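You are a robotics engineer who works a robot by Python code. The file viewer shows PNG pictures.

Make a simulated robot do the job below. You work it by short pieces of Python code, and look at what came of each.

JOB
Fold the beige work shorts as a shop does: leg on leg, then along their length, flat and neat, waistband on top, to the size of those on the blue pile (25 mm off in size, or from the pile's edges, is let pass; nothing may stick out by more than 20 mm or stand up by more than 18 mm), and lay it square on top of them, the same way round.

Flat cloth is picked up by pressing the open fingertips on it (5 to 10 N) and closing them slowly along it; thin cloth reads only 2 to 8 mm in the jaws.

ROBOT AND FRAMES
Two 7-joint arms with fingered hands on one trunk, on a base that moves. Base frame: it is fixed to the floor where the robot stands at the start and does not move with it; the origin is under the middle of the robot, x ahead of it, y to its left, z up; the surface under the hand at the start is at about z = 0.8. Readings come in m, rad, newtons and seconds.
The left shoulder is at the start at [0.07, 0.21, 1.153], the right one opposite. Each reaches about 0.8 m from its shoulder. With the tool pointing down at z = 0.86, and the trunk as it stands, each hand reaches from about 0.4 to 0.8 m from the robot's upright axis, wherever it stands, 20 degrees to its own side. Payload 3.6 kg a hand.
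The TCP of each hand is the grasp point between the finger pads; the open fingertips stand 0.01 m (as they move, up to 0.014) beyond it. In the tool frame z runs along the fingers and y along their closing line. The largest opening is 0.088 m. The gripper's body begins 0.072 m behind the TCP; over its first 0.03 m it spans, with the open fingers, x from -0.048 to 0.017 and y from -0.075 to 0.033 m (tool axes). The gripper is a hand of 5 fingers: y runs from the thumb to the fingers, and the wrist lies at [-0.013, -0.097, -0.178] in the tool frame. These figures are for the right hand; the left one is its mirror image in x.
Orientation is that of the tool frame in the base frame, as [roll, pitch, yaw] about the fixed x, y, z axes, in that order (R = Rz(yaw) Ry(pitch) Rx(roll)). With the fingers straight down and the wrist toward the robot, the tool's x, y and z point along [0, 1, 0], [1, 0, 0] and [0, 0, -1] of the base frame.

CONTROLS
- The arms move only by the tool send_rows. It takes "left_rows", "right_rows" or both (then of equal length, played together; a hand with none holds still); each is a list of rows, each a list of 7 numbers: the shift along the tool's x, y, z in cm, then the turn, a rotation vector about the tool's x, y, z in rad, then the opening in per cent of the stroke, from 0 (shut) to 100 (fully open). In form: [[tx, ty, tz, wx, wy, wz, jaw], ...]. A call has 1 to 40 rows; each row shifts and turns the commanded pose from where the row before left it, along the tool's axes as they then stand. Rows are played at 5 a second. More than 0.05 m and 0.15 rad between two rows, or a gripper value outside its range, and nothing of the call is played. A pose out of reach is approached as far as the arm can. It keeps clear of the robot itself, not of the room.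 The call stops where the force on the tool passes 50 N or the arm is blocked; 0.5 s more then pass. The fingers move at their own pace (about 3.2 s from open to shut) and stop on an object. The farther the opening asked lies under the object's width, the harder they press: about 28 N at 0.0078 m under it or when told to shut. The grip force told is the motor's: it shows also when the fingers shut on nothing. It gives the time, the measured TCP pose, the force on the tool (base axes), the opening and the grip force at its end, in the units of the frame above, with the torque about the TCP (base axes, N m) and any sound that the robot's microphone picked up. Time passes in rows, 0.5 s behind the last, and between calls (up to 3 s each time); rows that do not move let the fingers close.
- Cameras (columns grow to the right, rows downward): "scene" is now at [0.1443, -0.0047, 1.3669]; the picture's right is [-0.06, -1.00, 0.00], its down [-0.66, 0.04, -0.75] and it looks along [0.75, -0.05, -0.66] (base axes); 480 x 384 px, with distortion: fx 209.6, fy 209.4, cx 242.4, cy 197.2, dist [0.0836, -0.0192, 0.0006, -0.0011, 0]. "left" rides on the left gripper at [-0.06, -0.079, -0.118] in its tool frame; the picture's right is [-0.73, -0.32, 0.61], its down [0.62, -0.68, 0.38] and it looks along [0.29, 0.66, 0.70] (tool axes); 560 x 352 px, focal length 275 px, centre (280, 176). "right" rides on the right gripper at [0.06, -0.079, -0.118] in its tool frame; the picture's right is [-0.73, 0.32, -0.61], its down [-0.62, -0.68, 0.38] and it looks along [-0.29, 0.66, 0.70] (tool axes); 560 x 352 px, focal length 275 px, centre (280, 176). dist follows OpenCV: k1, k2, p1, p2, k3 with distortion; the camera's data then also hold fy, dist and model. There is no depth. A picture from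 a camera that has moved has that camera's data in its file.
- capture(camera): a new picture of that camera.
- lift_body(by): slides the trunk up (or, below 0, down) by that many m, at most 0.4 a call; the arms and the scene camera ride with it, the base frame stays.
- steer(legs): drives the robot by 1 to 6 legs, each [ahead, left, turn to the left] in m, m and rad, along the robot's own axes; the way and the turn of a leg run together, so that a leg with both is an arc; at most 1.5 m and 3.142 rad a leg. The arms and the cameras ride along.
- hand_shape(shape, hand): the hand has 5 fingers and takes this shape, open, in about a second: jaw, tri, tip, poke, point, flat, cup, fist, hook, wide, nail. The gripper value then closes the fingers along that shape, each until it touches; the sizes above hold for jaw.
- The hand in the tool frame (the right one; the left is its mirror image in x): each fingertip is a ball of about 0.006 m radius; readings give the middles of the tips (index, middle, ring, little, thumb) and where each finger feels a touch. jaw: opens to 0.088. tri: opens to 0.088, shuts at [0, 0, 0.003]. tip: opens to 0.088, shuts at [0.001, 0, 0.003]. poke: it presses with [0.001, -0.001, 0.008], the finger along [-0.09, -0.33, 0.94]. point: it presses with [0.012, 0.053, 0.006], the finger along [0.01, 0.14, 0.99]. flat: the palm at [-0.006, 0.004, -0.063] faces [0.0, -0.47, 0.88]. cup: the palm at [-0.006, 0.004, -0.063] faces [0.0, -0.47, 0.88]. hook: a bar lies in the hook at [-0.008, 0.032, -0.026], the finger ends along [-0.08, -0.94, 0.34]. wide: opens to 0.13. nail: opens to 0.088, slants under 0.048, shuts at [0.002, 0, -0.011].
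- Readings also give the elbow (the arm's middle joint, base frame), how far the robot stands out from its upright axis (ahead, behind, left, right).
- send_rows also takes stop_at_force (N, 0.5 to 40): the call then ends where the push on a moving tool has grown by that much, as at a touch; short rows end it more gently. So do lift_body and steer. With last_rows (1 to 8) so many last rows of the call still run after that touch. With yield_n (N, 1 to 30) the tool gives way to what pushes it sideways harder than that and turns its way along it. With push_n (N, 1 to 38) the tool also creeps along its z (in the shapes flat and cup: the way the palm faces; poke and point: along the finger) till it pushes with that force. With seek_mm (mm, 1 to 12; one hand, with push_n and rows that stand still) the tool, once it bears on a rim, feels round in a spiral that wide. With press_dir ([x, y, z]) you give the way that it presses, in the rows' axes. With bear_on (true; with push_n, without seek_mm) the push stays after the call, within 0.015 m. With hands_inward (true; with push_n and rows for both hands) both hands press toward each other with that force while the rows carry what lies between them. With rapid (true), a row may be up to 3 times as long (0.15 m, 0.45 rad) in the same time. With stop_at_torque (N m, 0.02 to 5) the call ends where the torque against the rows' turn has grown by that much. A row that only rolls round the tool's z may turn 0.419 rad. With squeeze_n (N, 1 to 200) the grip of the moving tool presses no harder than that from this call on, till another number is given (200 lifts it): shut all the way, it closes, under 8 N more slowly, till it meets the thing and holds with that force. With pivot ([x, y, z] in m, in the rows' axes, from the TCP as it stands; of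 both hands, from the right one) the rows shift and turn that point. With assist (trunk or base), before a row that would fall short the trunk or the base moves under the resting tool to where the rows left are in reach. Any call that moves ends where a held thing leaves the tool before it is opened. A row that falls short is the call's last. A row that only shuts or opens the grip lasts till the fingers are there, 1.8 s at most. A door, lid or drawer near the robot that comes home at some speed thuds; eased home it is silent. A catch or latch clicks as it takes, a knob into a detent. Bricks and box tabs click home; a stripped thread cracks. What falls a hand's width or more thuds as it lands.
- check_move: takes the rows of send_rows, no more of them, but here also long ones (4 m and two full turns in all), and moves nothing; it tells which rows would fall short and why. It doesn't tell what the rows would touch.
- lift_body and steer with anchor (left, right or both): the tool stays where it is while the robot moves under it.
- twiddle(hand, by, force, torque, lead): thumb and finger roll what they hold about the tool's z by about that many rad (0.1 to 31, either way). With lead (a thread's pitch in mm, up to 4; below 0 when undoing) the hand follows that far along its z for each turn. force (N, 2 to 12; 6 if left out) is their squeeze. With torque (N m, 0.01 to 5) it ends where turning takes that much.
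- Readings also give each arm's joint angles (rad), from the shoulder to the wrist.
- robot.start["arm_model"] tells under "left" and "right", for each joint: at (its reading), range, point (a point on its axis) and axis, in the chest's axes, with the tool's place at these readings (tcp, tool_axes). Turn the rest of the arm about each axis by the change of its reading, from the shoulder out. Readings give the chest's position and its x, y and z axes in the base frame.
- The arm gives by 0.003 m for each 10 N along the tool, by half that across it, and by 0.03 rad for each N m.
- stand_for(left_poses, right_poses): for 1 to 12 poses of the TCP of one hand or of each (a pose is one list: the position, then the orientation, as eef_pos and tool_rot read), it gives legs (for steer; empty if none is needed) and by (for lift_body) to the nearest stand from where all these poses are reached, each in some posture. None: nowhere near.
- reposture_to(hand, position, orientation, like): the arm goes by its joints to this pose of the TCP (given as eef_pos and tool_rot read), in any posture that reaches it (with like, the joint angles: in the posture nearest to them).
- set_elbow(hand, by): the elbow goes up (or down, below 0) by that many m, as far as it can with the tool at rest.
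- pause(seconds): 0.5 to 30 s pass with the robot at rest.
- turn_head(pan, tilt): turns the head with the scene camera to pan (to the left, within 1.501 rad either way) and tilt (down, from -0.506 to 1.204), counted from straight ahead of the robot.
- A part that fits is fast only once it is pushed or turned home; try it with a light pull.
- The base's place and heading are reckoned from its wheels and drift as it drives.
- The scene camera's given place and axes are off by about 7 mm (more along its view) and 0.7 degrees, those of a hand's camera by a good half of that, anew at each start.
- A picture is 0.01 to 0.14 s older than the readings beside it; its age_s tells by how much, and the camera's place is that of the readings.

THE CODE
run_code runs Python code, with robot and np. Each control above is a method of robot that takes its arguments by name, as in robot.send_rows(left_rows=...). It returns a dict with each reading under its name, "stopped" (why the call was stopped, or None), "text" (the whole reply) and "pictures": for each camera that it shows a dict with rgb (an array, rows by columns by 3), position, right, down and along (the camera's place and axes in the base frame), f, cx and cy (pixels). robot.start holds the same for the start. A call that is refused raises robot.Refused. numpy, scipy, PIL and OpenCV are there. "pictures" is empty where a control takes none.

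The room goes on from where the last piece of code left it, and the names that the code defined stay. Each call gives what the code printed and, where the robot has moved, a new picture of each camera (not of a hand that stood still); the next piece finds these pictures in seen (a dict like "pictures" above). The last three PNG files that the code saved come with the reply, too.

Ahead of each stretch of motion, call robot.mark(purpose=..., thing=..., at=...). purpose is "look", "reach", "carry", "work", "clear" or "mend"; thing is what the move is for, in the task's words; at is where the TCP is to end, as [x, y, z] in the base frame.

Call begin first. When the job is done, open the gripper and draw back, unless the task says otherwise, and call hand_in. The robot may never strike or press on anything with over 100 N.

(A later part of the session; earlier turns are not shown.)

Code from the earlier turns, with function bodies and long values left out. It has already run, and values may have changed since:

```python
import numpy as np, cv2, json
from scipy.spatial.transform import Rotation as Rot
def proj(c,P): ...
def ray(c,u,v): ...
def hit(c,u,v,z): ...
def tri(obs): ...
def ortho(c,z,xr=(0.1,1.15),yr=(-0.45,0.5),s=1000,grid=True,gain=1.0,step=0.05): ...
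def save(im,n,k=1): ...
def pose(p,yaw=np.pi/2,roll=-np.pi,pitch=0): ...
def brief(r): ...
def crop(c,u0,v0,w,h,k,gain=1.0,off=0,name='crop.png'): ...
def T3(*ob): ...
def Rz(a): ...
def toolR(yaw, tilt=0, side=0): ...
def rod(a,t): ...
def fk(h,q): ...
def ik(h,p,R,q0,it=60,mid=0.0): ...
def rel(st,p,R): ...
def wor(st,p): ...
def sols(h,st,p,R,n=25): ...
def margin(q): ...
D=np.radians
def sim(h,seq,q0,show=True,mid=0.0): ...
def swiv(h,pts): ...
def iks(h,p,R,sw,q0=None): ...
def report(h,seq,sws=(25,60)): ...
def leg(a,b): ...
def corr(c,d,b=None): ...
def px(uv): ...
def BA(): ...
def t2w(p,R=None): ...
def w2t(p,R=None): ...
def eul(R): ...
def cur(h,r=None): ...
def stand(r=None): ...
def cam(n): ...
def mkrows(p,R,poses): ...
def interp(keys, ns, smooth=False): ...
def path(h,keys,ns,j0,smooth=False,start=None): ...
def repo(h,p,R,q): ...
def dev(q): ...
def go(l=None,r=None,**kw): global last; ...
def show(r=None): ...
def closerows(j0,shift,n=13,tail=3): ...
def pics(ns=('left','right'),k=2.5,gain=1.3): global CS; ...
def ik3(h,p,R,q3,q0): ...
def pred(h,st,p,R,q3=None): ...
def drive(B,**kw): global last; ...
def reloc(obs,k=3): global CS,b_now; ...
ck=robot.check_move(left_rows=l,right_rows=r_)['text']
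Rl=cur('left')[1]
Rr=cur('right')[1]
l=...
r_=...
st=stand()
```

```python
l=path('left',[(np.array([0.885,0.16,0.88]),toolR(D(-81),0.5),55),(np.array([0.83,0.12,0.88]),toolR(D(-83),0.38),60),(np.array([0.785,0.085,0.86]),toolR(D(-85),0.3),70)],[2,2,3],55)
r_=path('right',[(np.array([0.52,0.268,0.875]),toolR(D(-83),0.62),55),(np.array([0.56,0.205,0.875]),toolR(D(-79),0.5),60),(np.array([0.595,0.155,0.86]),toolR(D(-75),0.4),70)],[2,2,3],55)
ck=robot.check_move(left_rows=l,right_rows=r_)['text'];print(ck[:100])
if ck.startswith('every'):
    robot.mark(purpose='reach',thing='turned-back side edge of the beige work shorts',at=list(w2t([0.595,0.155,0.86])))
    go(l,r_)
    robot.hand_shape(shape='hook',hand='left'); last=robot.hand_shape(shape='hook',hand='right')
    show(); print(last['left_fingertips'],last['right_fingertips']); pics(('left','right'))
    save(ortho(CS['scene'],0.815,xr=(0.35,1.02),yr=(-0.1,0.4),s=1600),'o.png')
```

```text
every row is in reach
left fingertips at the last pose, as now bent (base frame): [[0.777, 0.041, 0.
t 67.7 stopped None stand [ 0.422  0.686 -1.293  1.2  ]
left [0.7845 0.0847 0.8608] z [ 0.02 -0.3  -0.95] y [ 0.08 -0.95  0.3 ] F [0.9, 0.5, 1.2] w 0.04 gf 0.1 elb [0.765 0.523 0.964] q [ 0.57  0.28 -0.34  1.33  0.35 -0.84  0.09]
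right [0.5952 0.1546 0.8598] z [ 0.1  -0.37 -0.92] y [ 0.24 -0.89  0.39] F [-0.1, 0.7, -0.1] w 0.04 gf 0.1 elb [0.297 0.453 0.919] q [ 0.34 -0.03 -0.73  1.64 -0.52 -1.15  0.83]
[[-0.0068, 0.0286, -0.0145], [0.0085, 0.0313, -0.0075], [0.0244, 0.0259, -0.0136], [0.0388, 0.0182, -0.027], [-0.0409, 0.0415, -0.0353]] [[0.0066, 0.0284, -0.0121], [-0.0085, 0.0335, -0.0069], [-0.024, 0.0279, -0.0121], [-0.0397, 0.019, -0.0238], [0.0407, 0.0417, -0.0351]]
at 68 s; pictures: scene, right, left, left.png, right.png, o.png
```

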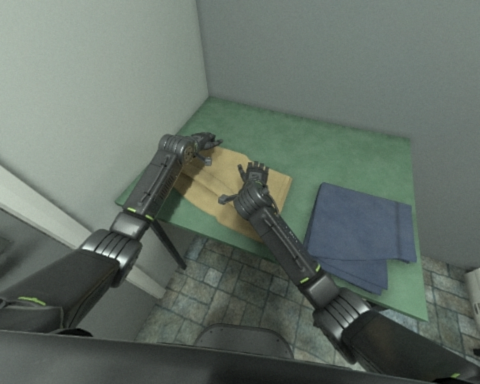

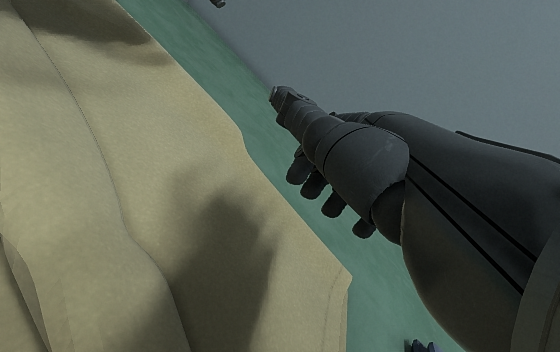

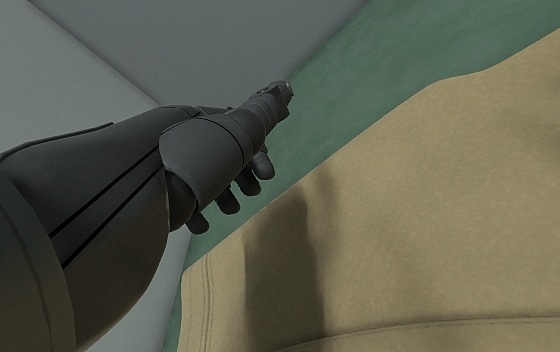

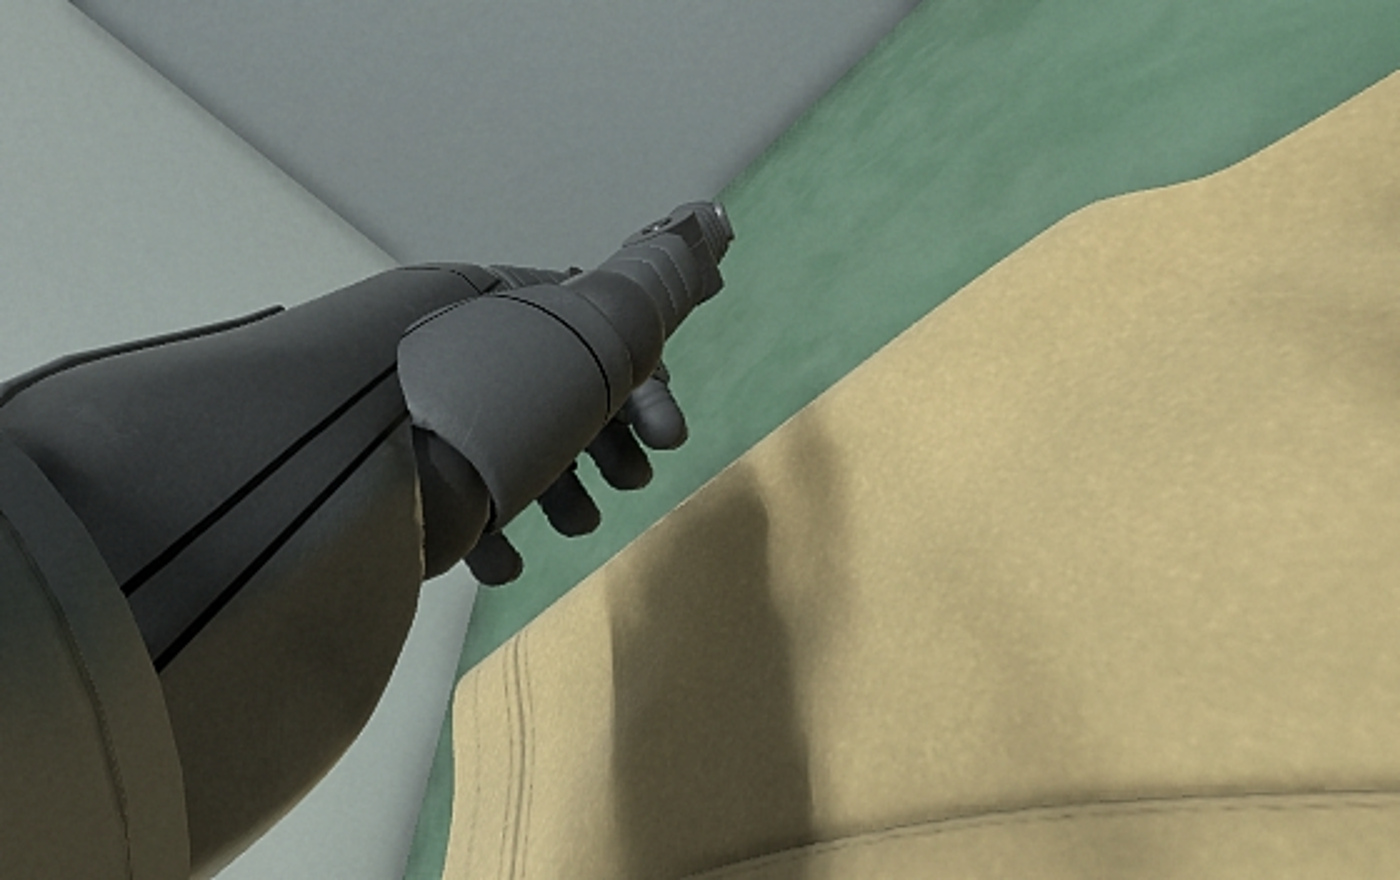

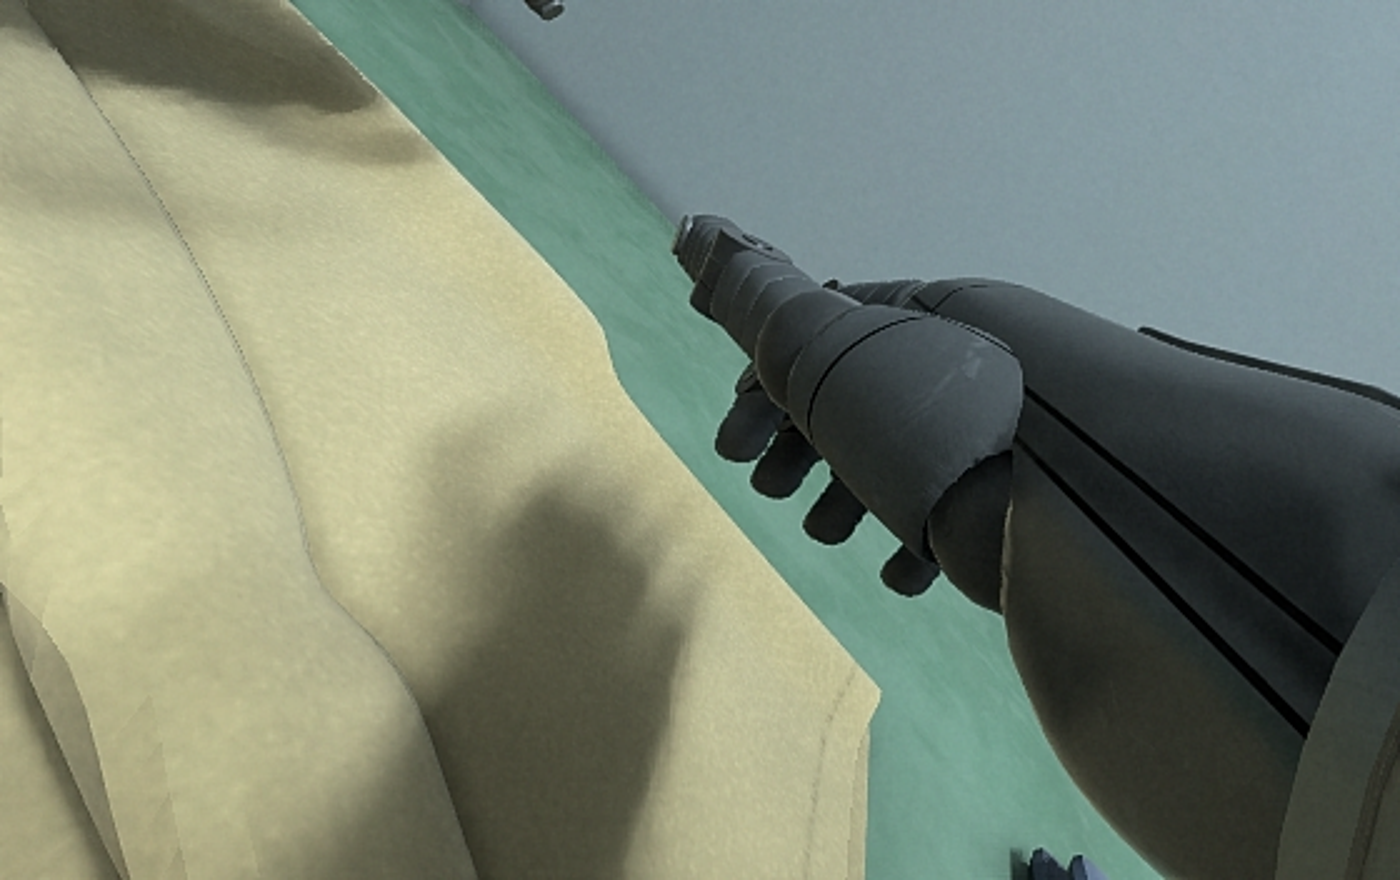

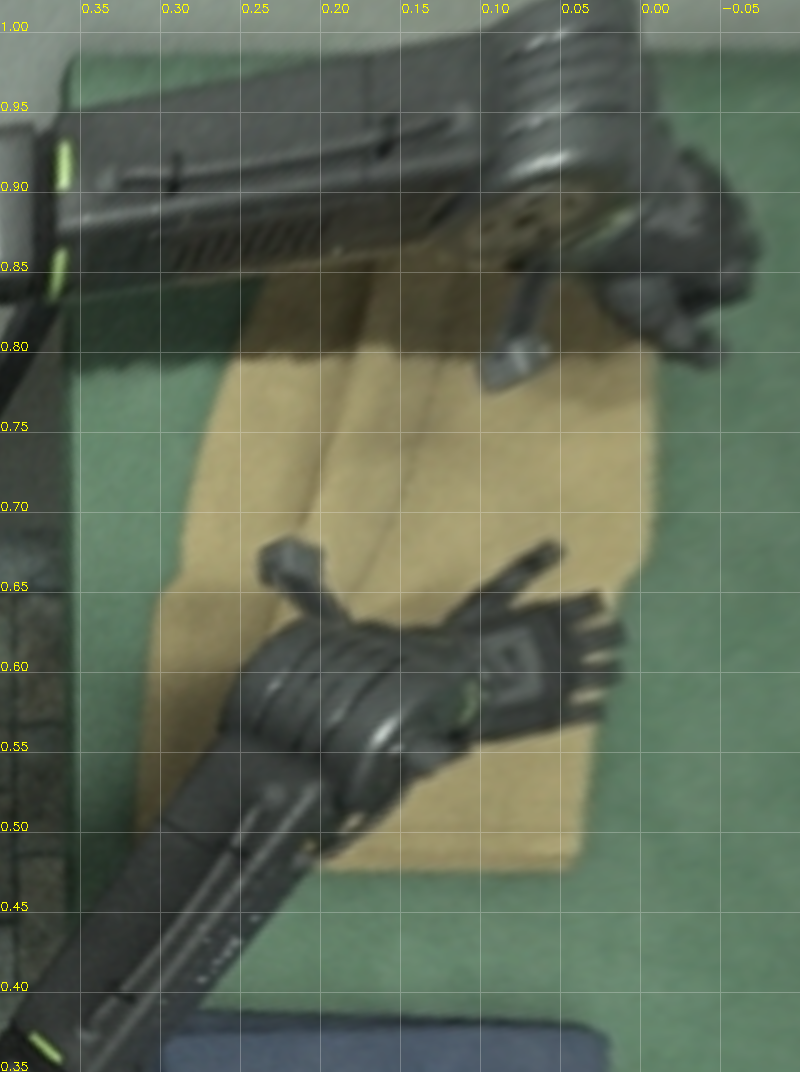

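```python
def tipTCP(h,tip,R,i=1): return np.asarray(tip)-R@np.array(last[h+'_fingertips'][i])
RL=toolR(D(-88),0.28);RR=toolR(D(-76),0.36)
zt=0.807+0.006
l=path('left',[(tipTCP('left',[0.792,0.092,zt+0.012],RL),RL,100),(tipTCP('left',[0.793,0.108,zt],RL),RL,100),(tipTCP('left',[0.80,0.175,zt],RL),RL,100)],[3,2,7],100)
r_=path('right',[(tipTCP('right',[0.60,0.152,zt+0.012],RR),RR,100),(tipTCP('right',[0.602,0.168,zt],RR),RR,100),(tipTCP('right',[0.609,0.23,zt],RR),RR,100)],[3,2,7],100)
ck=robot.check_move(left_rows=l,right_rows=r_)['text'];print(ck)
if ck.startswith('every'):
    robot.mark(purpose='work',thing='smooth out the turned-back side edge of the beige work shorts',at=list(w2t([0.615,0.33,0.80])))
    go(l,r_,stop_at_force=6); show(); pics(('left','right'))
    save(ortho(CS['scene'],0.815,xr=(0.35,1.02),yr=(-0.1,0.4),s=1600),'o.png')
```

```text
every row is in reach
left fingertips at the last pose, as now bent (base frame): [[0.781, 0.166, 0.818], [0.797, 0.162, 0.813], [0.812, 0.169, 0.817], [0.826, 0.18, 0.827], [0.747, 0.159, 0.842]]
right fingertips at the last pose, as now bent (base frame): [[0.618, 0.228, 0.817], [0.604, 0.217, 0.813], [0.588, 0.221, 0.816], [0.57, 0.229, 0.824], [0.652, 0.232, 0.842]]
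t 74.2 stopped None stand [ 0.422  0.687 -1.293  1.199]
left [0.7909 0.203  0.7974] z [ 0.01 -0.27 -0.96] y [ 0.03 -0.96  0.27] F [0.8, 0.0, 1.4] w 0.04 gf 0.0 elb [0.789 0.638 0.932] q [ 0.19  0.47 -0.29  1.66  0.44 -0.78  0.08]
right [0.6102 0.2601 0.7941] z [ 0.08 -0.34 -0.94] y [ 0.23 -0.91  0.35] F [0.2, -0.5, -0.1] w 0.04 gf 0.1 elb [0.286 0.508 0.901] q [ 0.17 -0.03 -0.94  1.64 -0.73 -1.21  1.07]
  + left joints allow a turn about the tool's z of [3.142, -0.873]
  + right joints allow a turn about the tool's z of [0.175, -4.014]
at 74 s; pictures: scene, right, left, left.png, right.png, o.png
```

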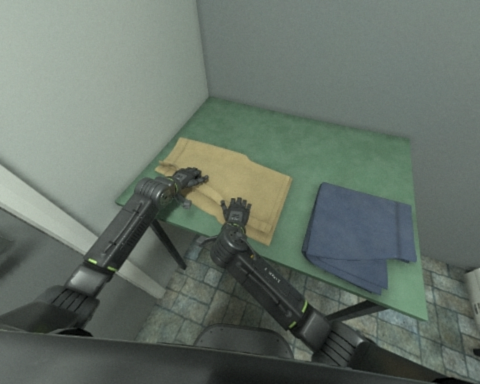

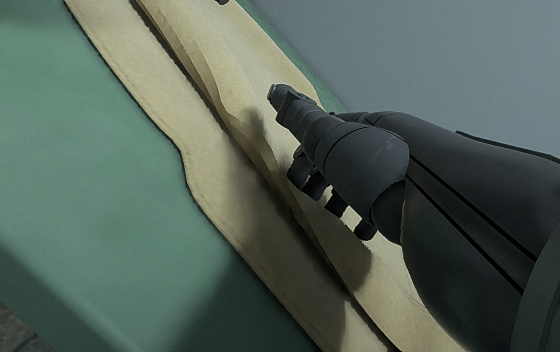

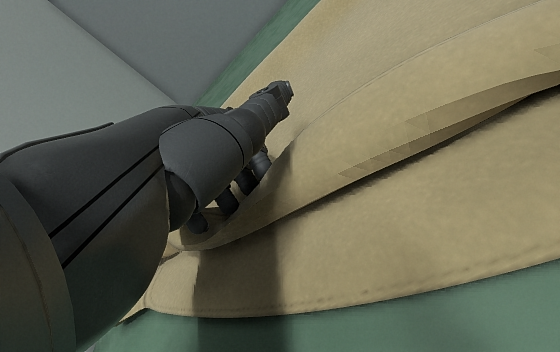

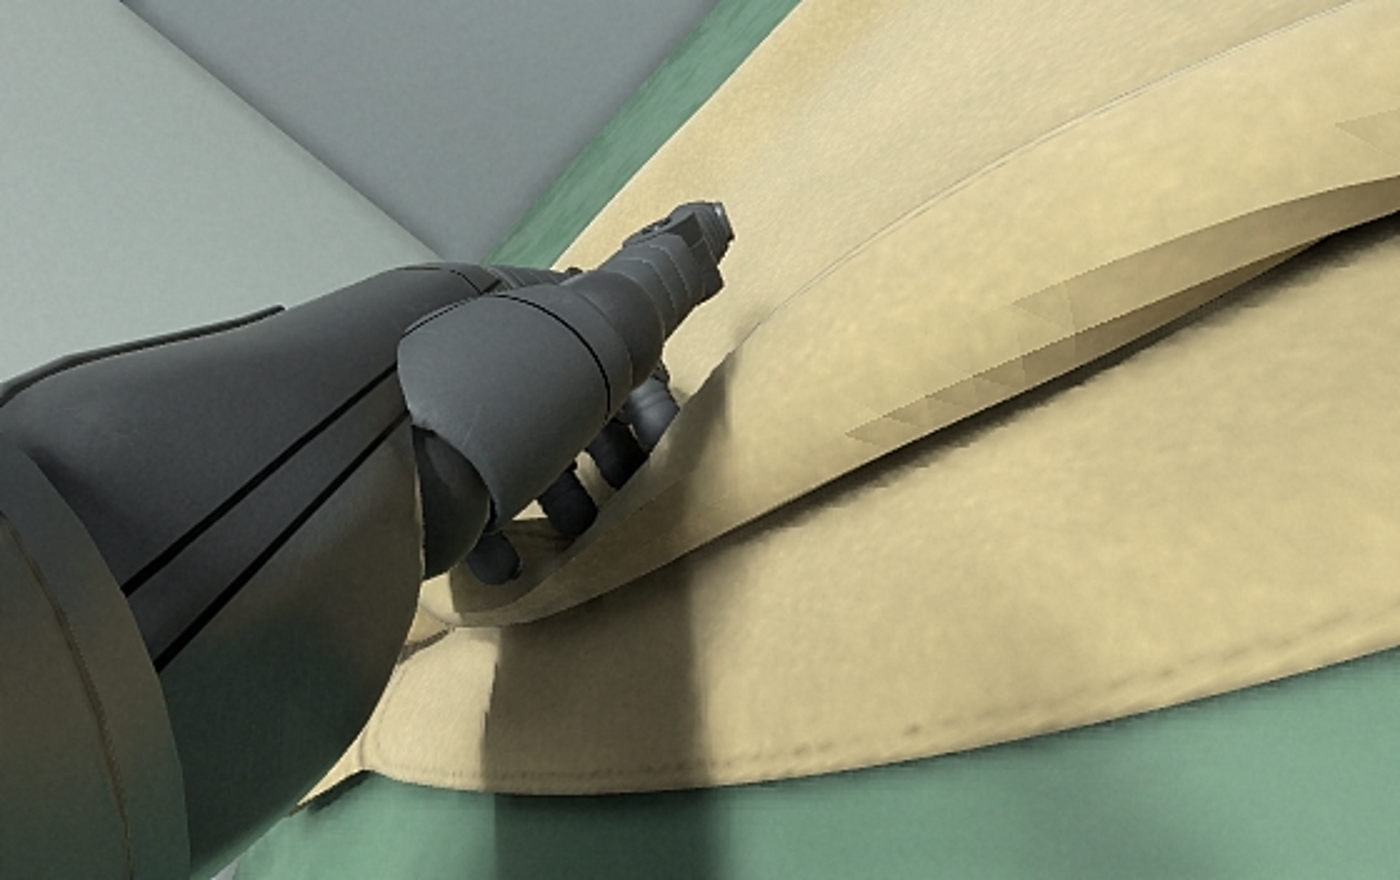

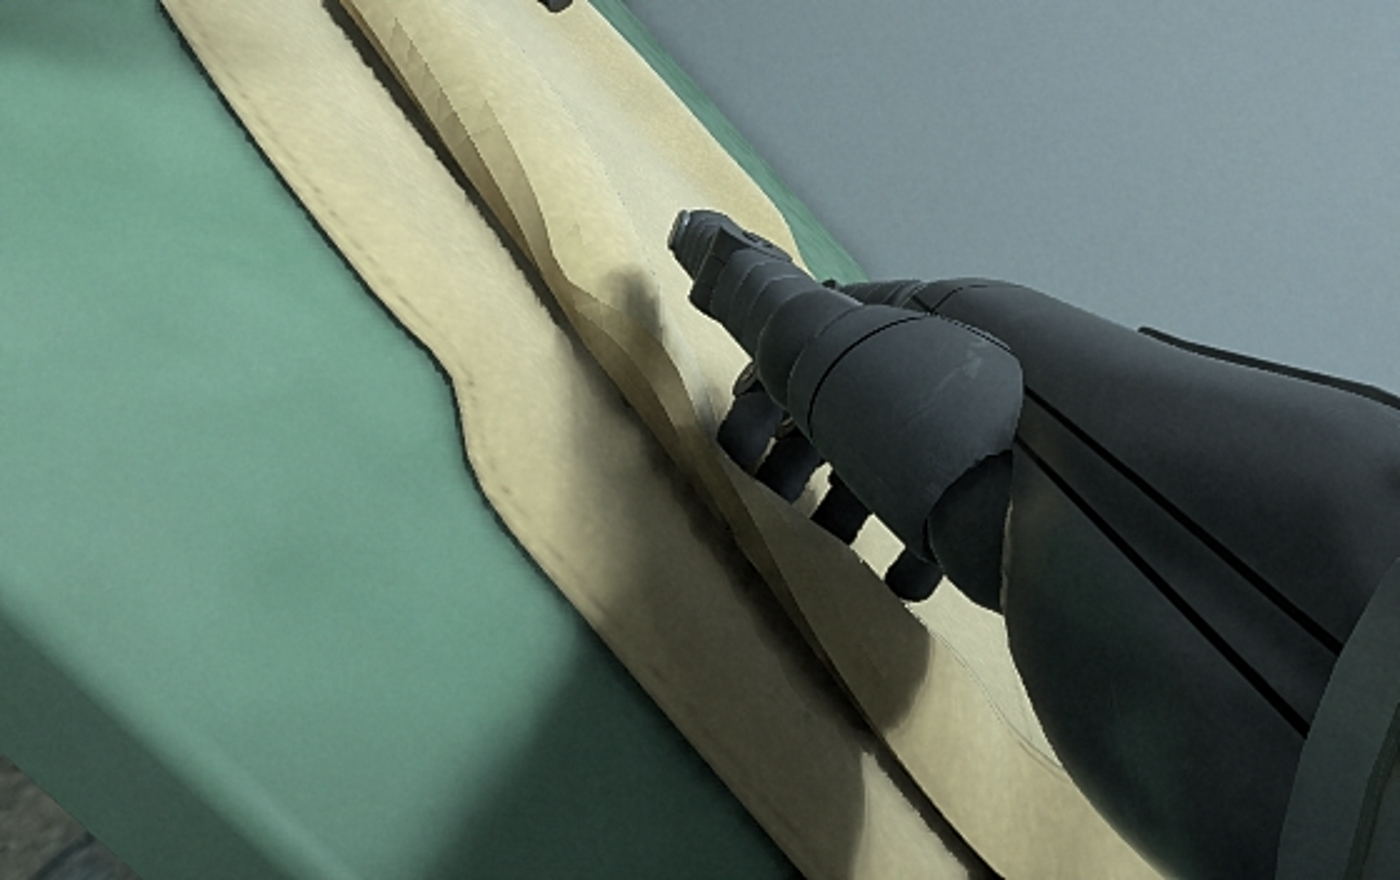

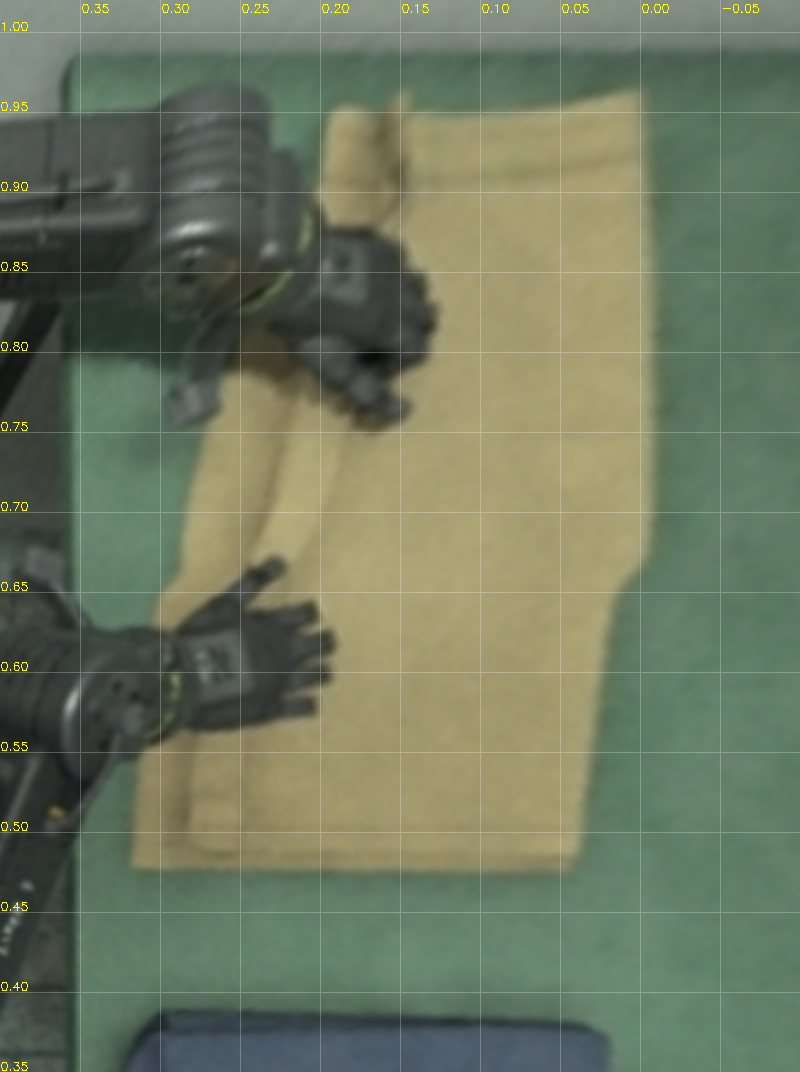

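```python
RL=toolR(D(-88),0.28);RR=toolR(D(-70),0.42)
l=path('left',[(tipTCP('left',[0.806,0.225,zt+0.001],RL),RL,100),(tipTCP('left',[0.81,0.268,zt+0.003],RL),RL,100),(tipTCP('left',[0.805,0.285,zt+0.045],RL),toolR(D(-88),0.35),100)],[5,4,3],100)
r_=path('right',[(tipTCP('right',[0.612,0.275,zt+0.001],RR),RR,100),(tipTCP('right',[0.612,0.315,zt+0.003],RR),RR,100),(tipTCP('right',[0.60,0.33,zt+0.045],RR),toolR(D(-66),0.5),100)],[5,4,3],100)
ck=robot.check_move(left_rows=l,right_rows=r_)['text'];print(ck)
if ck.startswith('every'):
    go(l,r_); show(); pics(('left','right'))
    save(ortho(CS['scene'],0.812,xr=(0.35,1.02),yr=(-0.1,0.4),s=1600),'o.png')
```

```text
every row is in reach
left fingertips at the last pose, as now bent (base frame): [[0.786, 0.278, 0.864], [0.802, 0.273, 0.86], [0.817, 0.28, 0.863], [0.832, 0.292, 0.872], [0.752, 0.272, 0.889]]
right fingertips at the last pose, as now bent (base frame): [[0.612, 0.331, 0.862], [0.599, 0.32, 0.86], [0.582, 0.32, 0.862], [0.564, 0.326, 0.868], [0.644, 0.344, 0.888]]
t 77.6 stopped None stand [ 0.422  0.688 -1.293  1.199]
left [0.7955 0.3132 0.8421] z [ 0.01 -0.34 -0.94] y [ 0.03 -0.94  0.34] F [1.4, 0.2, 1.3] w 0.04 gf 0.1 elb [0.809 0.758 0.952] q [-0.24  0.64 -0.06  2.11  0.47 -0.75  0.17]
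right [0.6008 0.3568 0.8374] z [ 0.19 -0.44 -0.88] y [ 0.36 -0.8   0.48] F [0.3, 0.0, -0.3] w 0.04 gf 0.0 elb [0.235 0.552 0.891] q [-0.    0.1  -1.13  1.96 -0.93 -1.21  1.04]
  + left joints allow a turn about the tool's z of [4.538, -1.047]
  + right joints allow a turn about the tool's z of [0.524, -4.014]
at 78 s; pictures: scene, right, left, left.png, right.png, o.png
```

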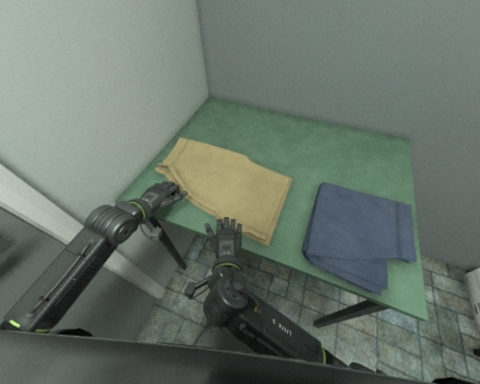

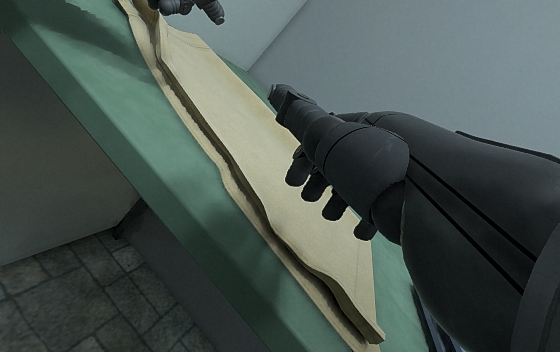

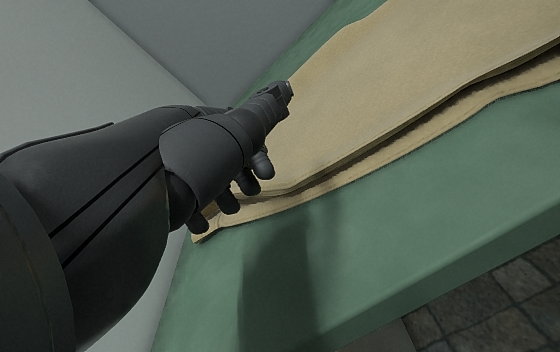

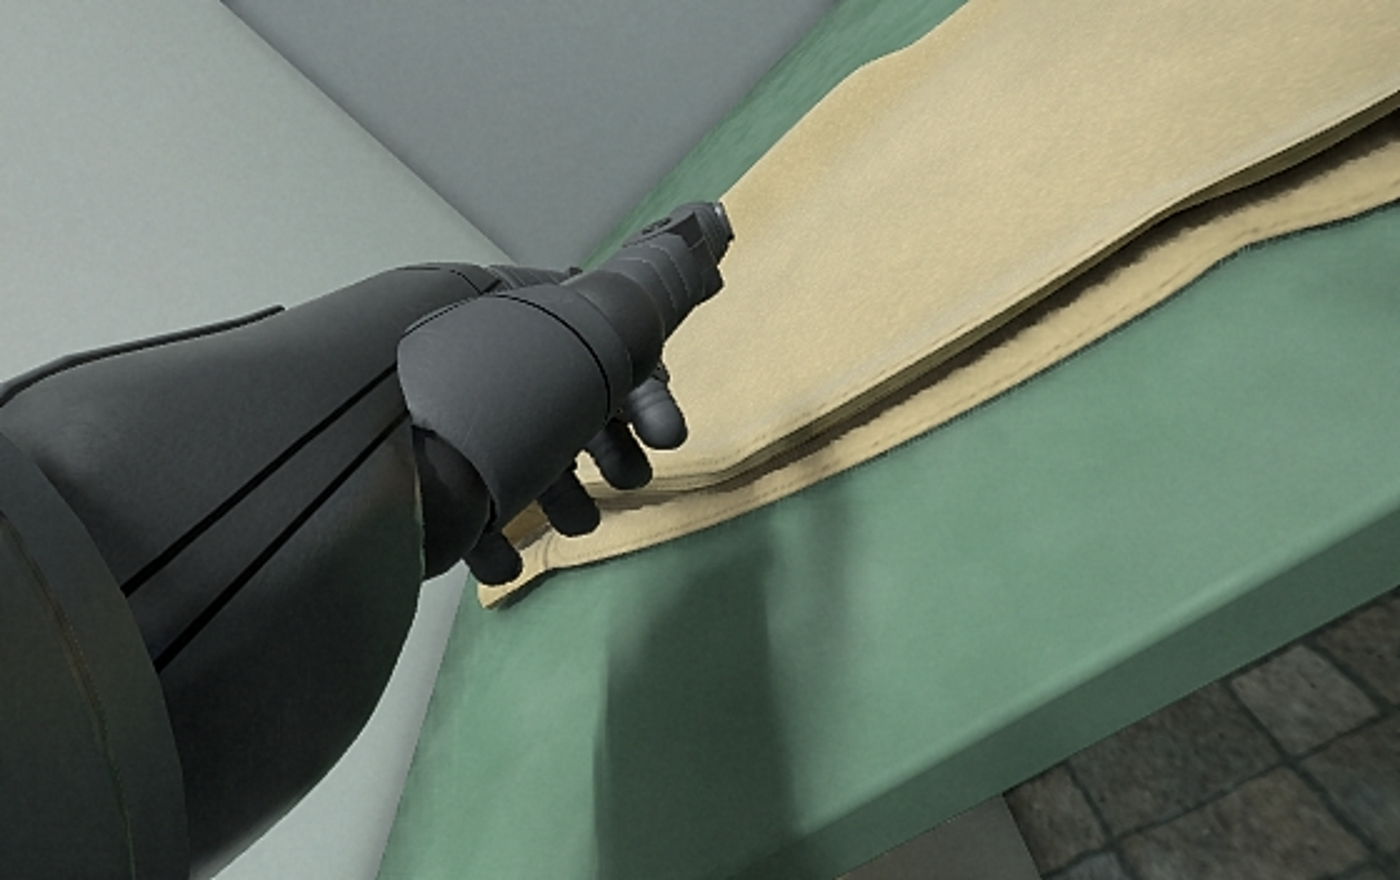

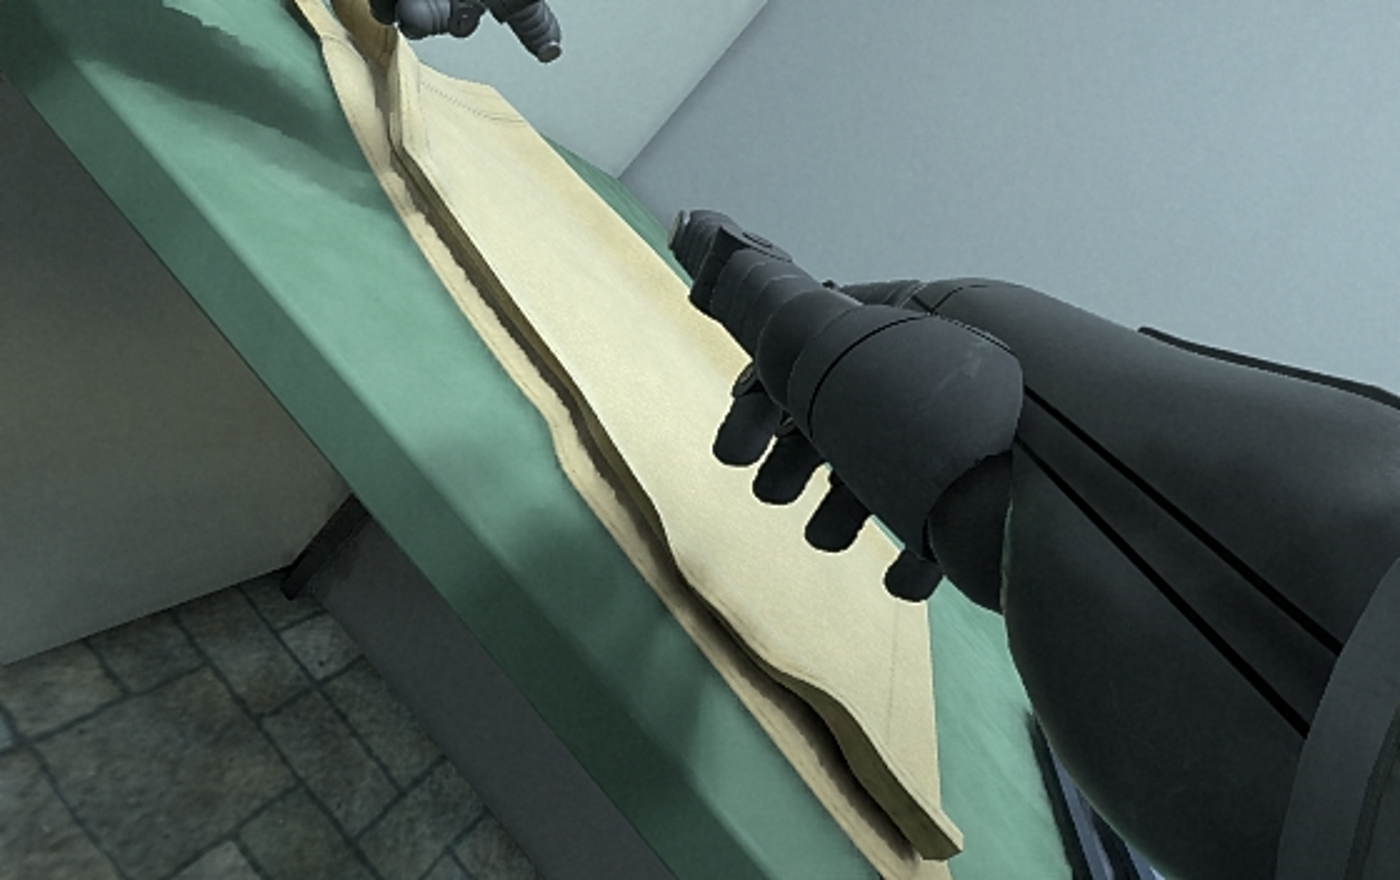

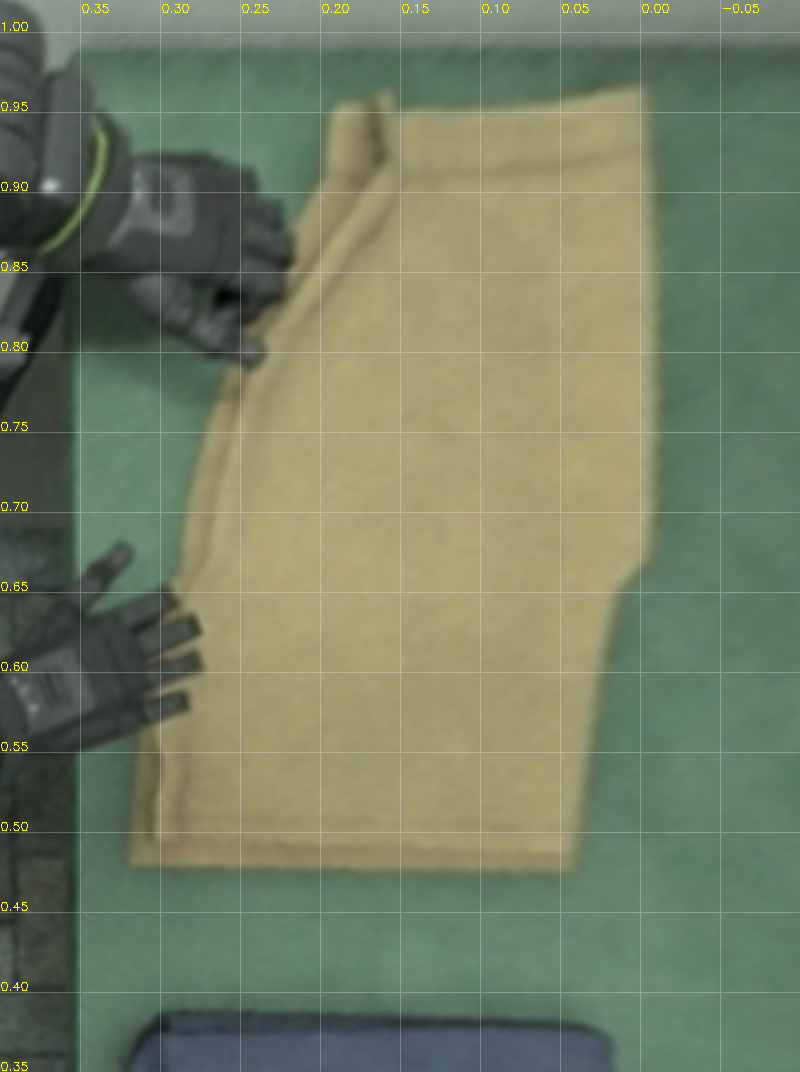

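```python
import time
def fast3(h,p,R,q3,q0):
    q=np.array(q0,float); q[2]=q3; idx=[0,1,3,4,5,6]
    for k in range(40):
        pp,RR_,pts,axs=fk(h,q)
        e=np.r_[p-pp,0.3*Rot.from_matrix(R@RR_.T).as_rotvec()]
        if np.linalg.norm(e)<3e-4: break
        J=np.vstack([np.cross(axs,pp-pts).T,0.3*axs.T])[:,idx]
        dq=J.T@np.linalg.solve(J@J.T+2e-4*np.eye(6),e); n=np.abs(dq).max()
        if n>0.4: dq*=0.4/n
        q[idx]+=dq; q[3]=max(q[3],0.25)
    return q,np.linalg.norm(e),pts
def evalseq(h,seq,q3s=(-1.1,-0.7,-0.3,0.1,0.5),verbose=False):
    best=None
    for q3 in q3s:
        q=np.array([0.6,0.3,q3,1.3,0,-0.8,-q3*0.7]); sc=9; out=[]
        for st,p,R in seq:
            q,e,pts=fast3(h,*rel(st,p,R),q3,q); w=wor(st,pts)
            m=min(margin(q),(q[3]-0.45)*0.7,0.5-e*300)
            if w[3][1]<0.42: m=min(m,(w[3][2]-0.88)*8)
            if h=='left': m=min(m,(0.88-w[3][0])*6)
            m=min(m,(pts[5][0]-0.2)*5)
            sc=min(sc,m); out.append((np.round(q,2),np.round(w[3],2),np.round(pts[5],2),round(m,2)))
        if best is None or sc>best[0]: best=(sc,q3,out)
    return best
def seq2(S1,dx,h,yw,H=0.95,a=0.08):
    y=0.155 if h=='left' else 0.03; sd=-0.13 if h=='left' else 0.13
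    S2=(S1[0]-dx,)+tuple(S1[1:])
    return [(S1,[0.93,y,0.812],toolR(D(yw),0,sd)),(S1,[0.91-a,y,H],toolR(D(yw),0.6,sd)),(S2,[0.455,y,0.84],toolR(D(yw),0.5,sd))]
t0=time.time();res=[]
for x in [0.45,0.5,0.55]:
  for y in [0.58,0.61]:
    for hd in [-25,-35,-45]:
      for zc in [1.12,1.2]:
        S1=(x,y,D(hd),zc)
        bl=evalseq('left',seq2(S1,0.32,'left',-22));br=evalseq('right',seq2(S1,0.32,'right',-3))
        res.append((min(bl[0],br[0]),S1,bl,br))
res.sort(key=lambda a:-a[0]);print(time.time()-t0)
for a in res[:5]:
    print(round(a[0],2),np.round(a[1],2),'L',a[2][:2],'R',a[3][:2])
    for o in a[2][2]+a[3][2]: print('     ',*o)
```

```text
4.926588535308838
-0.11 [ 0.45  0.58 -0.44  1.12] L (np.float64(-0.10635165765552518), -1.1) R (np.float64(0.3246660402979201), -0.7)
      [ 1.13 -0.43 -1.1   0.54  0.32 -1.08  1.12] [0.76 0.5  1.02] [ 0.52 -0.15 -0.13] -0.03
      [ 0.78 -0.44 -1.1   1.32 -0.61 -1.51  1.23] [0.71 0.52 0.94] [ 0.34 -0.21 -0.08] -0.1
      [ 0.47 -0.51 -1.1   1.19 -0.84 -1.36  1.32] [0.32 0.53 0.9 ] [ 0.3  -0.23 -0.17] -0.11
      [ 0.97  0.59 -0.7   0.91  1.21 -1.05 -0.34] [0.57 0.12 0.99] [ 0.59 -0.36 -0.13] 0.32
      [ 0.6   1.33 -0.7   1.78  1.58 -0.29 -0.09] [0.36 0.07 1.06] [ 0.42 -0.43 -0.08] 0.48
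      [ 0.3   1.37 -0.7   1.74  2.23 -0.14 -0.83] [0.02 0.07 1.05] [ 0.38 -0.45 -0.17] 0.44
-0.12 [ 0.55  0.58 -0.61  1.2 ] L (np.float64(-0.11740009579730248), -1.1) R (np.float64(0.2776670241561394), -0.3)
      [ 0.79 -0.2  -1.1   1.03  0.01 -1.3   1.36] [0.85 0.52 1.  ] [ 0.45 -0.12 -0.21] 0.11
      [ 0.42 -0.43 -1.1   1.38 -1.   -1.53  1.3 ] [0.74 0.52 0.96] [ 0.29 -0.2  -0.16] -0.12
      [ 0.24 -0.51 -1.1   1.08 -1.13 -1.38  1.55] [0.37 0.53 0.96] [ 0.26 -0.23 -0.25] -0.11
      [ 0.68  0.37 -0.3   1.02  0.91 -1.14 -0.55] [0.59 0.17 0.99] [ 0.56 -0.31 -0.21] 0.28
      [ 0.17  1.07 -0.3   1.78  1.74 -0.43 -0.58] [0.38 0.12 1.05] [ 0.4  -0.41 -0.16] 0.49
      [-0.02  1.02 -0.3   1.63  2.06 -0.43 -1.07] [0.04 0.14 1.03] [ 0.37 -0.43 -0.25] 0.5
-0.12 [ 0.5   0.58 -0.61  1.2 ] L (np.float64(-0.12072053966864371), -1.1) R (np.float64(0.1603185729751844), -0.3)
      [ 0.87 -0.17 -1.1   0.91  0.11 -1.19  1.32] [0.82 0.51 1.02] [ 0.49 -0.09 -0.21] 0.22
      [ 0.55 -0.32 -1.1   1.4  -0.83 -1.53  1.33] [0.74 0.52 0.97] [ 0.33 -0.18 -0.16] -0.12
      [ 0.36 -0.41 -1.1   1.13 -0.98 -1.38  1.53] [0.36 0.53 0.95] [ 0.3  -0.2  -0.25] -0.01
      [ 0.87  0.24 -0.3   0.68  0.87 -1.05 -0.66] [0.6  0.17 1.03] [ 0.6  -0.29 -0.21] 0.16
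      [ 0.32  0.85 -0.3   1.67  1.48 -0.58 -0.47] [0.38 0.13 1.01] [ 0.45 -0.38 -0.16] 0.48
      [ 0.14  0.85 -0.3   1.54  1.73 -0.53 -0.86] [0.03 0.15 1.  ] [ 0.41 -0.41 -0.25] 0.5
-0.14 [ 0.5   0.58 -0.79  1.12] L (np.float64(-0.13960767017162962), -0.7) R (np.float64(0.028736207135007373), -0.7)
      [ 0.73 -0.03 -0.7   1.36 -0.08 -1.54  1.1 ] [0.83 0.5  0.91] [ 0.5  -0.   -0.13] -0.12
      [ 0.35 -0.48 -0.7   1.67 -1.15 -1.42  0.91] [0.66 0.49 0.88] [ 0.36 -0.12 -0.08] -0.08
      [ 0.09 -0.54 -0.7   1.51 -1.31 -1.26  1.13] [0.29 0.53 0.87] [ 0.33 -0.15 -0.17] -0.14
      [ 1.16  0.1  -0.7   0.49  1.13 -1.05 -0.6 ] [0.6  0.17 1.02] [ 0.64 -0.18 -0.13] 0.03
      [ 0.8   0.8  -0.7   1.63  1.46 -0.63 -0.27] [0.38 0.11 0.98] [ 0.5  -0.29 -0.08] 0.48
      [ 0.58  0.87 -0.7   1.6   1.62 -0.55 -0.54] [0.02 0.13 0.96] [ 0.47 -0.33 -0.17] 0.49
-0.18 [ 0.55  0.58 -0.79  1.2 ] L (np.float64(-0.1777225377384673), -0.7) R (np.float64(0.16301086459830552), -0.7)
      [ 0.55 -0.13 -0.7   1.27 -0.27 -1.39  1.16] [0.83 0.51 0.96] [ 0.47 -0.04 -0.21] 0.03
      [ 0.07 -0.57 -0.7   1.54 -1.43 -1.21  1.13] [0.64 0.52 0.96] [ 0.32 -0.15 -0.16] -0.17
      [-0.01 -0.58 -0.7   1.25 -1.51 -1.17  1.44] [0.31 0.54 0.95] [ 0.29 -0.18 -0.25] -0.18
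      [ 0.94  0.22 -0.7   0.68  1.15 -0.98 -0.63] [0.6  0.17 1.04] [ 0.61 -0.21 -0.21] 0.16
      [ 0.58  0.91 -0.7   1.65  1.71 -0.47 -0.58] [0.38 0.13 1.04] [ 0.47 -0.33 -0.16] 0.47
      [ 0.4   0.91 -0.7   1.51  1.99 -0.46 -1.01] [0.04 0.15 1.02] [ 0.44 -0.36 -0.25] 0.5
at 78 s; pictures: none, as the robot has not moved
```

```python
from scipy.optimize import differential_evolution, minimize
def poseScore(h,st,p,R,q3s):
    best=(-9,None)
    for q3 in q3s:
        q,e,pts=fast3(h,*rel(st,p,R),q3,[0.6,0.2,q3,1.3,0,-0.8,-q3*0.7]); w=wor(st,pts)
        m=min(margin(q),(q[3]-0.45)*0.7,0.5-e*100,(pts[5][0]-0.2)*5)
        if w[3][1]<0.42: m=min(m,(w[3][2]-0.88)*8)
        if h=='left': m=min(m,(0.87-w[3][0])*6)
        if m>best[0]: best=(m,np.round(q,2),np.round(w[3],2),np.round(pts[5],2))
    return best
def seqA(v,h,ywl=-28):
    x,y,hd,zc,tl,tl2=v
    S1=(x,y,hd,zc);S2=(x-0.33,y,hd,zc)
    yy=0.155 if h=='left' else 0.03; sd=-0.13 if h=='left' else 0.13; yw=D(ywl if h=='left' else -5); y2=yw-(D(7) if h=='left' else 0)
    return [(S1,[0.93,yy,0.812],toolR(yw,0,sd)),(S1,[0.85,yy,0.94],toolR(y2,tl,sd)),(S2,[0.455,yy,0.84],toolR(y2,tl2,sd))]
def costA(v):
    m=min(poseScore(h,*a,[-1.1,-0.75] if h=='left' else [-0.6])[0] for h in ['left','right'] for a in seqA(v,h))
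    return -m+max(0,0.60-v[1])*20
t0=time.time()
for v0 in [[0.46,0.6,D(-30),1.17,0.4,0.3],[0.48,0.6,D(-45),1.2,0.4,0.3]]:
    r=minimize(costA,v0,method='Nelder-Mead',options=dict(maxfev=250,initial_simplex=np.vstack([v0,v0+np.diag([.03,.02,.1,.04,.15,.15])])))
    print(r.x,np.degrees(r.x[2]),r.fun,time.time()-t0)
    for h in ['left','right']:
        for a in seqA(r.x,h): print('   ',*poseScore(h,*a,[-1.1,-0.75] if h=='left' else [-0.6]))
```

```text
[ 0.4922  0.6    -0.6522  1.1338  1.288   0.6336] -37.368789445890165 -0.13222315351460845 6.169679641723633
    0.13335447771034548 [ 1.   -0.09 -1.1   1.03  0.28 -1.28  1.21] [0.85 0.52 0.98] [ 0.52 -0.07 -0.15]
    0.19598335409226092 [ 0.51 -0.21 -1.1   1.3  -1.54 -1.19  1.7 ] [0.74 0.56 0.88] [ 0.36 -0.14 -0.24]
    0.13245617901904405 [ 0.43 -0.27 -1.1   1.4  -0.9  -1.28  1.33] [0.38 0.56 0.88] [ 0.32 -0.16 -0.21]
    0.13222315351460845 [ 1.06  0.28 -0.6   0.64  1.08 -1.06 -0.53] [0.59 0.17 1.01] [ 0.63 -0.27 -0.15]
    0.46568644697242867 [ 0.44  0.79 -0.6   1.45  0.48  0.48  0.57] [0.39 0.16 0.94] [ 0.47 -0.35 -0.24]
    0.49872142042204787 [ 0.38  1.   -0.6   1.58  2.06 -0.32 -0.95] [0.01 0.14 0.98] [ 0.44 -0.39 -0.21]
[ 0.48    0.6    -0.7854  1.2     0.4     0.3   ] -45.0 9.0 9.2240571975708
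    0.2245124633218505 [ 0.75 -0.04 -0.75  1.04 -0.02 -1.19  1.07] [0.81 0.52 0.99] [ 0.53  0.01 -0.21]
    0.042455238026603226 [ 0.52 -0.14 -0.75  1.61 -0.53 -1.37  0.98] [0.75 0.54 0.95] [ 0.42 -0.05 -0.14]
    0.14069532797062712 [ 0.32 -0.26 -0.75  1.42 -0.69 -1.21  1.08] [0.36 0.55 0.93] [ 0.38 -0.09 -0.22]
    -9 None
    0.498312779594809 [ 0.8   0.5  -0.6   1.27  1.28 -0.83 -0.43] [0.44 0.16 1.02] [ 0.56 -0.27 -0.14]
    0.49264136062405545 [ 0.62  0.58 -0.6   1.25  1.37 -0.78 -0.61] [0.06 0.17 1.  ] [ 0.53 -0.3  -0.22]
at 78 s; pictures: none, as the robot has not moved
```

```python
S1=(0.478,0.60,D(-36),1.20)
st=stand()
pr,Rr=rel(S1,[0.85,0.02,0.96],toolR(D(-8),0.4)); pR,RRn=wor(st,pr),Rz(st[2])@Rr; print(pR)
RL=toolR(D(-82),0.28)
l=path('left',[(tipTCP('left',[0.87,0.19,0.885],RL),RL,100),(tipTCP('left',[0.915,0.11,0.865],RL),RL,100),(tipTCP('left',[0.919,0.112,0.817],RL),RL,100),(tipTCP('left',[0.92,0.165,0.817],RL),RL,100),(tipTCP('left',[0.92,0.21,0.817],RL),RL,100),(tipTCP('left',[0.90,0.225,0.87],RL),toolR(D(-76),0.35),100)],[4,3,3,5,4,3],100)
r_=path('right',[(np.array([0.53,0.27,0.90]),toolR(D(-58),0.5),100),(pR,RRn,100),(pR,RRn,100)],[5,11,6],100)
ck=robot.check_move(left_rows=l,right_rows=r_)['text'];print(ck)
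pred('left',st,tipTCP('left',[0.92,0.21,0.817],RL),RL)
if ck.startswith('every'):
    robot.mark(purpose='work',thing='smooth down the waistband corner of the beige work shorts',at=list(w2t([0.91,0.25,0.86])))
    go(l,r_); show(); pics(('left','right'))
    save(ortho(CS['scene'],0.812,xr=(0.35,1.02),yr=(-0.1,0.4),s=1600),'o.png')
```

```text
[0.3572 0.0022 0.9587]
every row is in reach
left fingertips at the last pose, as now bent (base frame): [[0.882, 0.214, 0.875], [0.899, 0.214, 0.871], [0.912, 0.223, 0.873], [0.924, 0.238, 0.883], [0.85, 0.202, 0.899]]
right fingertips at the last pose, as now bent (base frame): [[0.371, -0.018, 0.981], [0.362, -0.033, 0.978], [0.347, -0.038, 0.98], [0.328, -0.04, 0.988], [0.399, 0.003, 1.006]]
l [0.907 0.236 0.8  ] e 0.000 q [ 0.15  0.54 -0.06  1.52  0.68 -0.74 -0.17] elb [0.812 0.658 0.944] wr [0.9   0.378 0.944] wr rel [ 0.43  0.37 -0.25]
t 83.2 stopped None stand [ 0.421  0.686 -1.293  1.198]
left [0.8868 0.2516 0.8527] z [ 0.08 -0.33 -0.94] y [ 0.23 -0.91  0.34] F [0.8, 0.0, 1.0] w 0.04 gf 0.1 elb [0.814 0.69  0.944] q [ 0.03  0.59 -0.03  1.83  0.45 -0.82  0.19]
right [0.3565 0.001  0.9581] z [ 0.27 -0.28 -0.92] y [ 0.64 -0.66  0.39] F [-0.3, 0.8, -0.6] w 0.04 gf 0.1 elb [0.062 0.343 1.076] q [ 0.84  0.92 -0.86  1.54  1.2  -0.6  -0.06]
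  + left joints allow a turn about the tool's z of [3.491, -1.396]
  + right joints allow a turn about the tool's z of [1.222, -1.396]
at 83 s; pictures: scene, right, left, left.png, right.png, o.png
```

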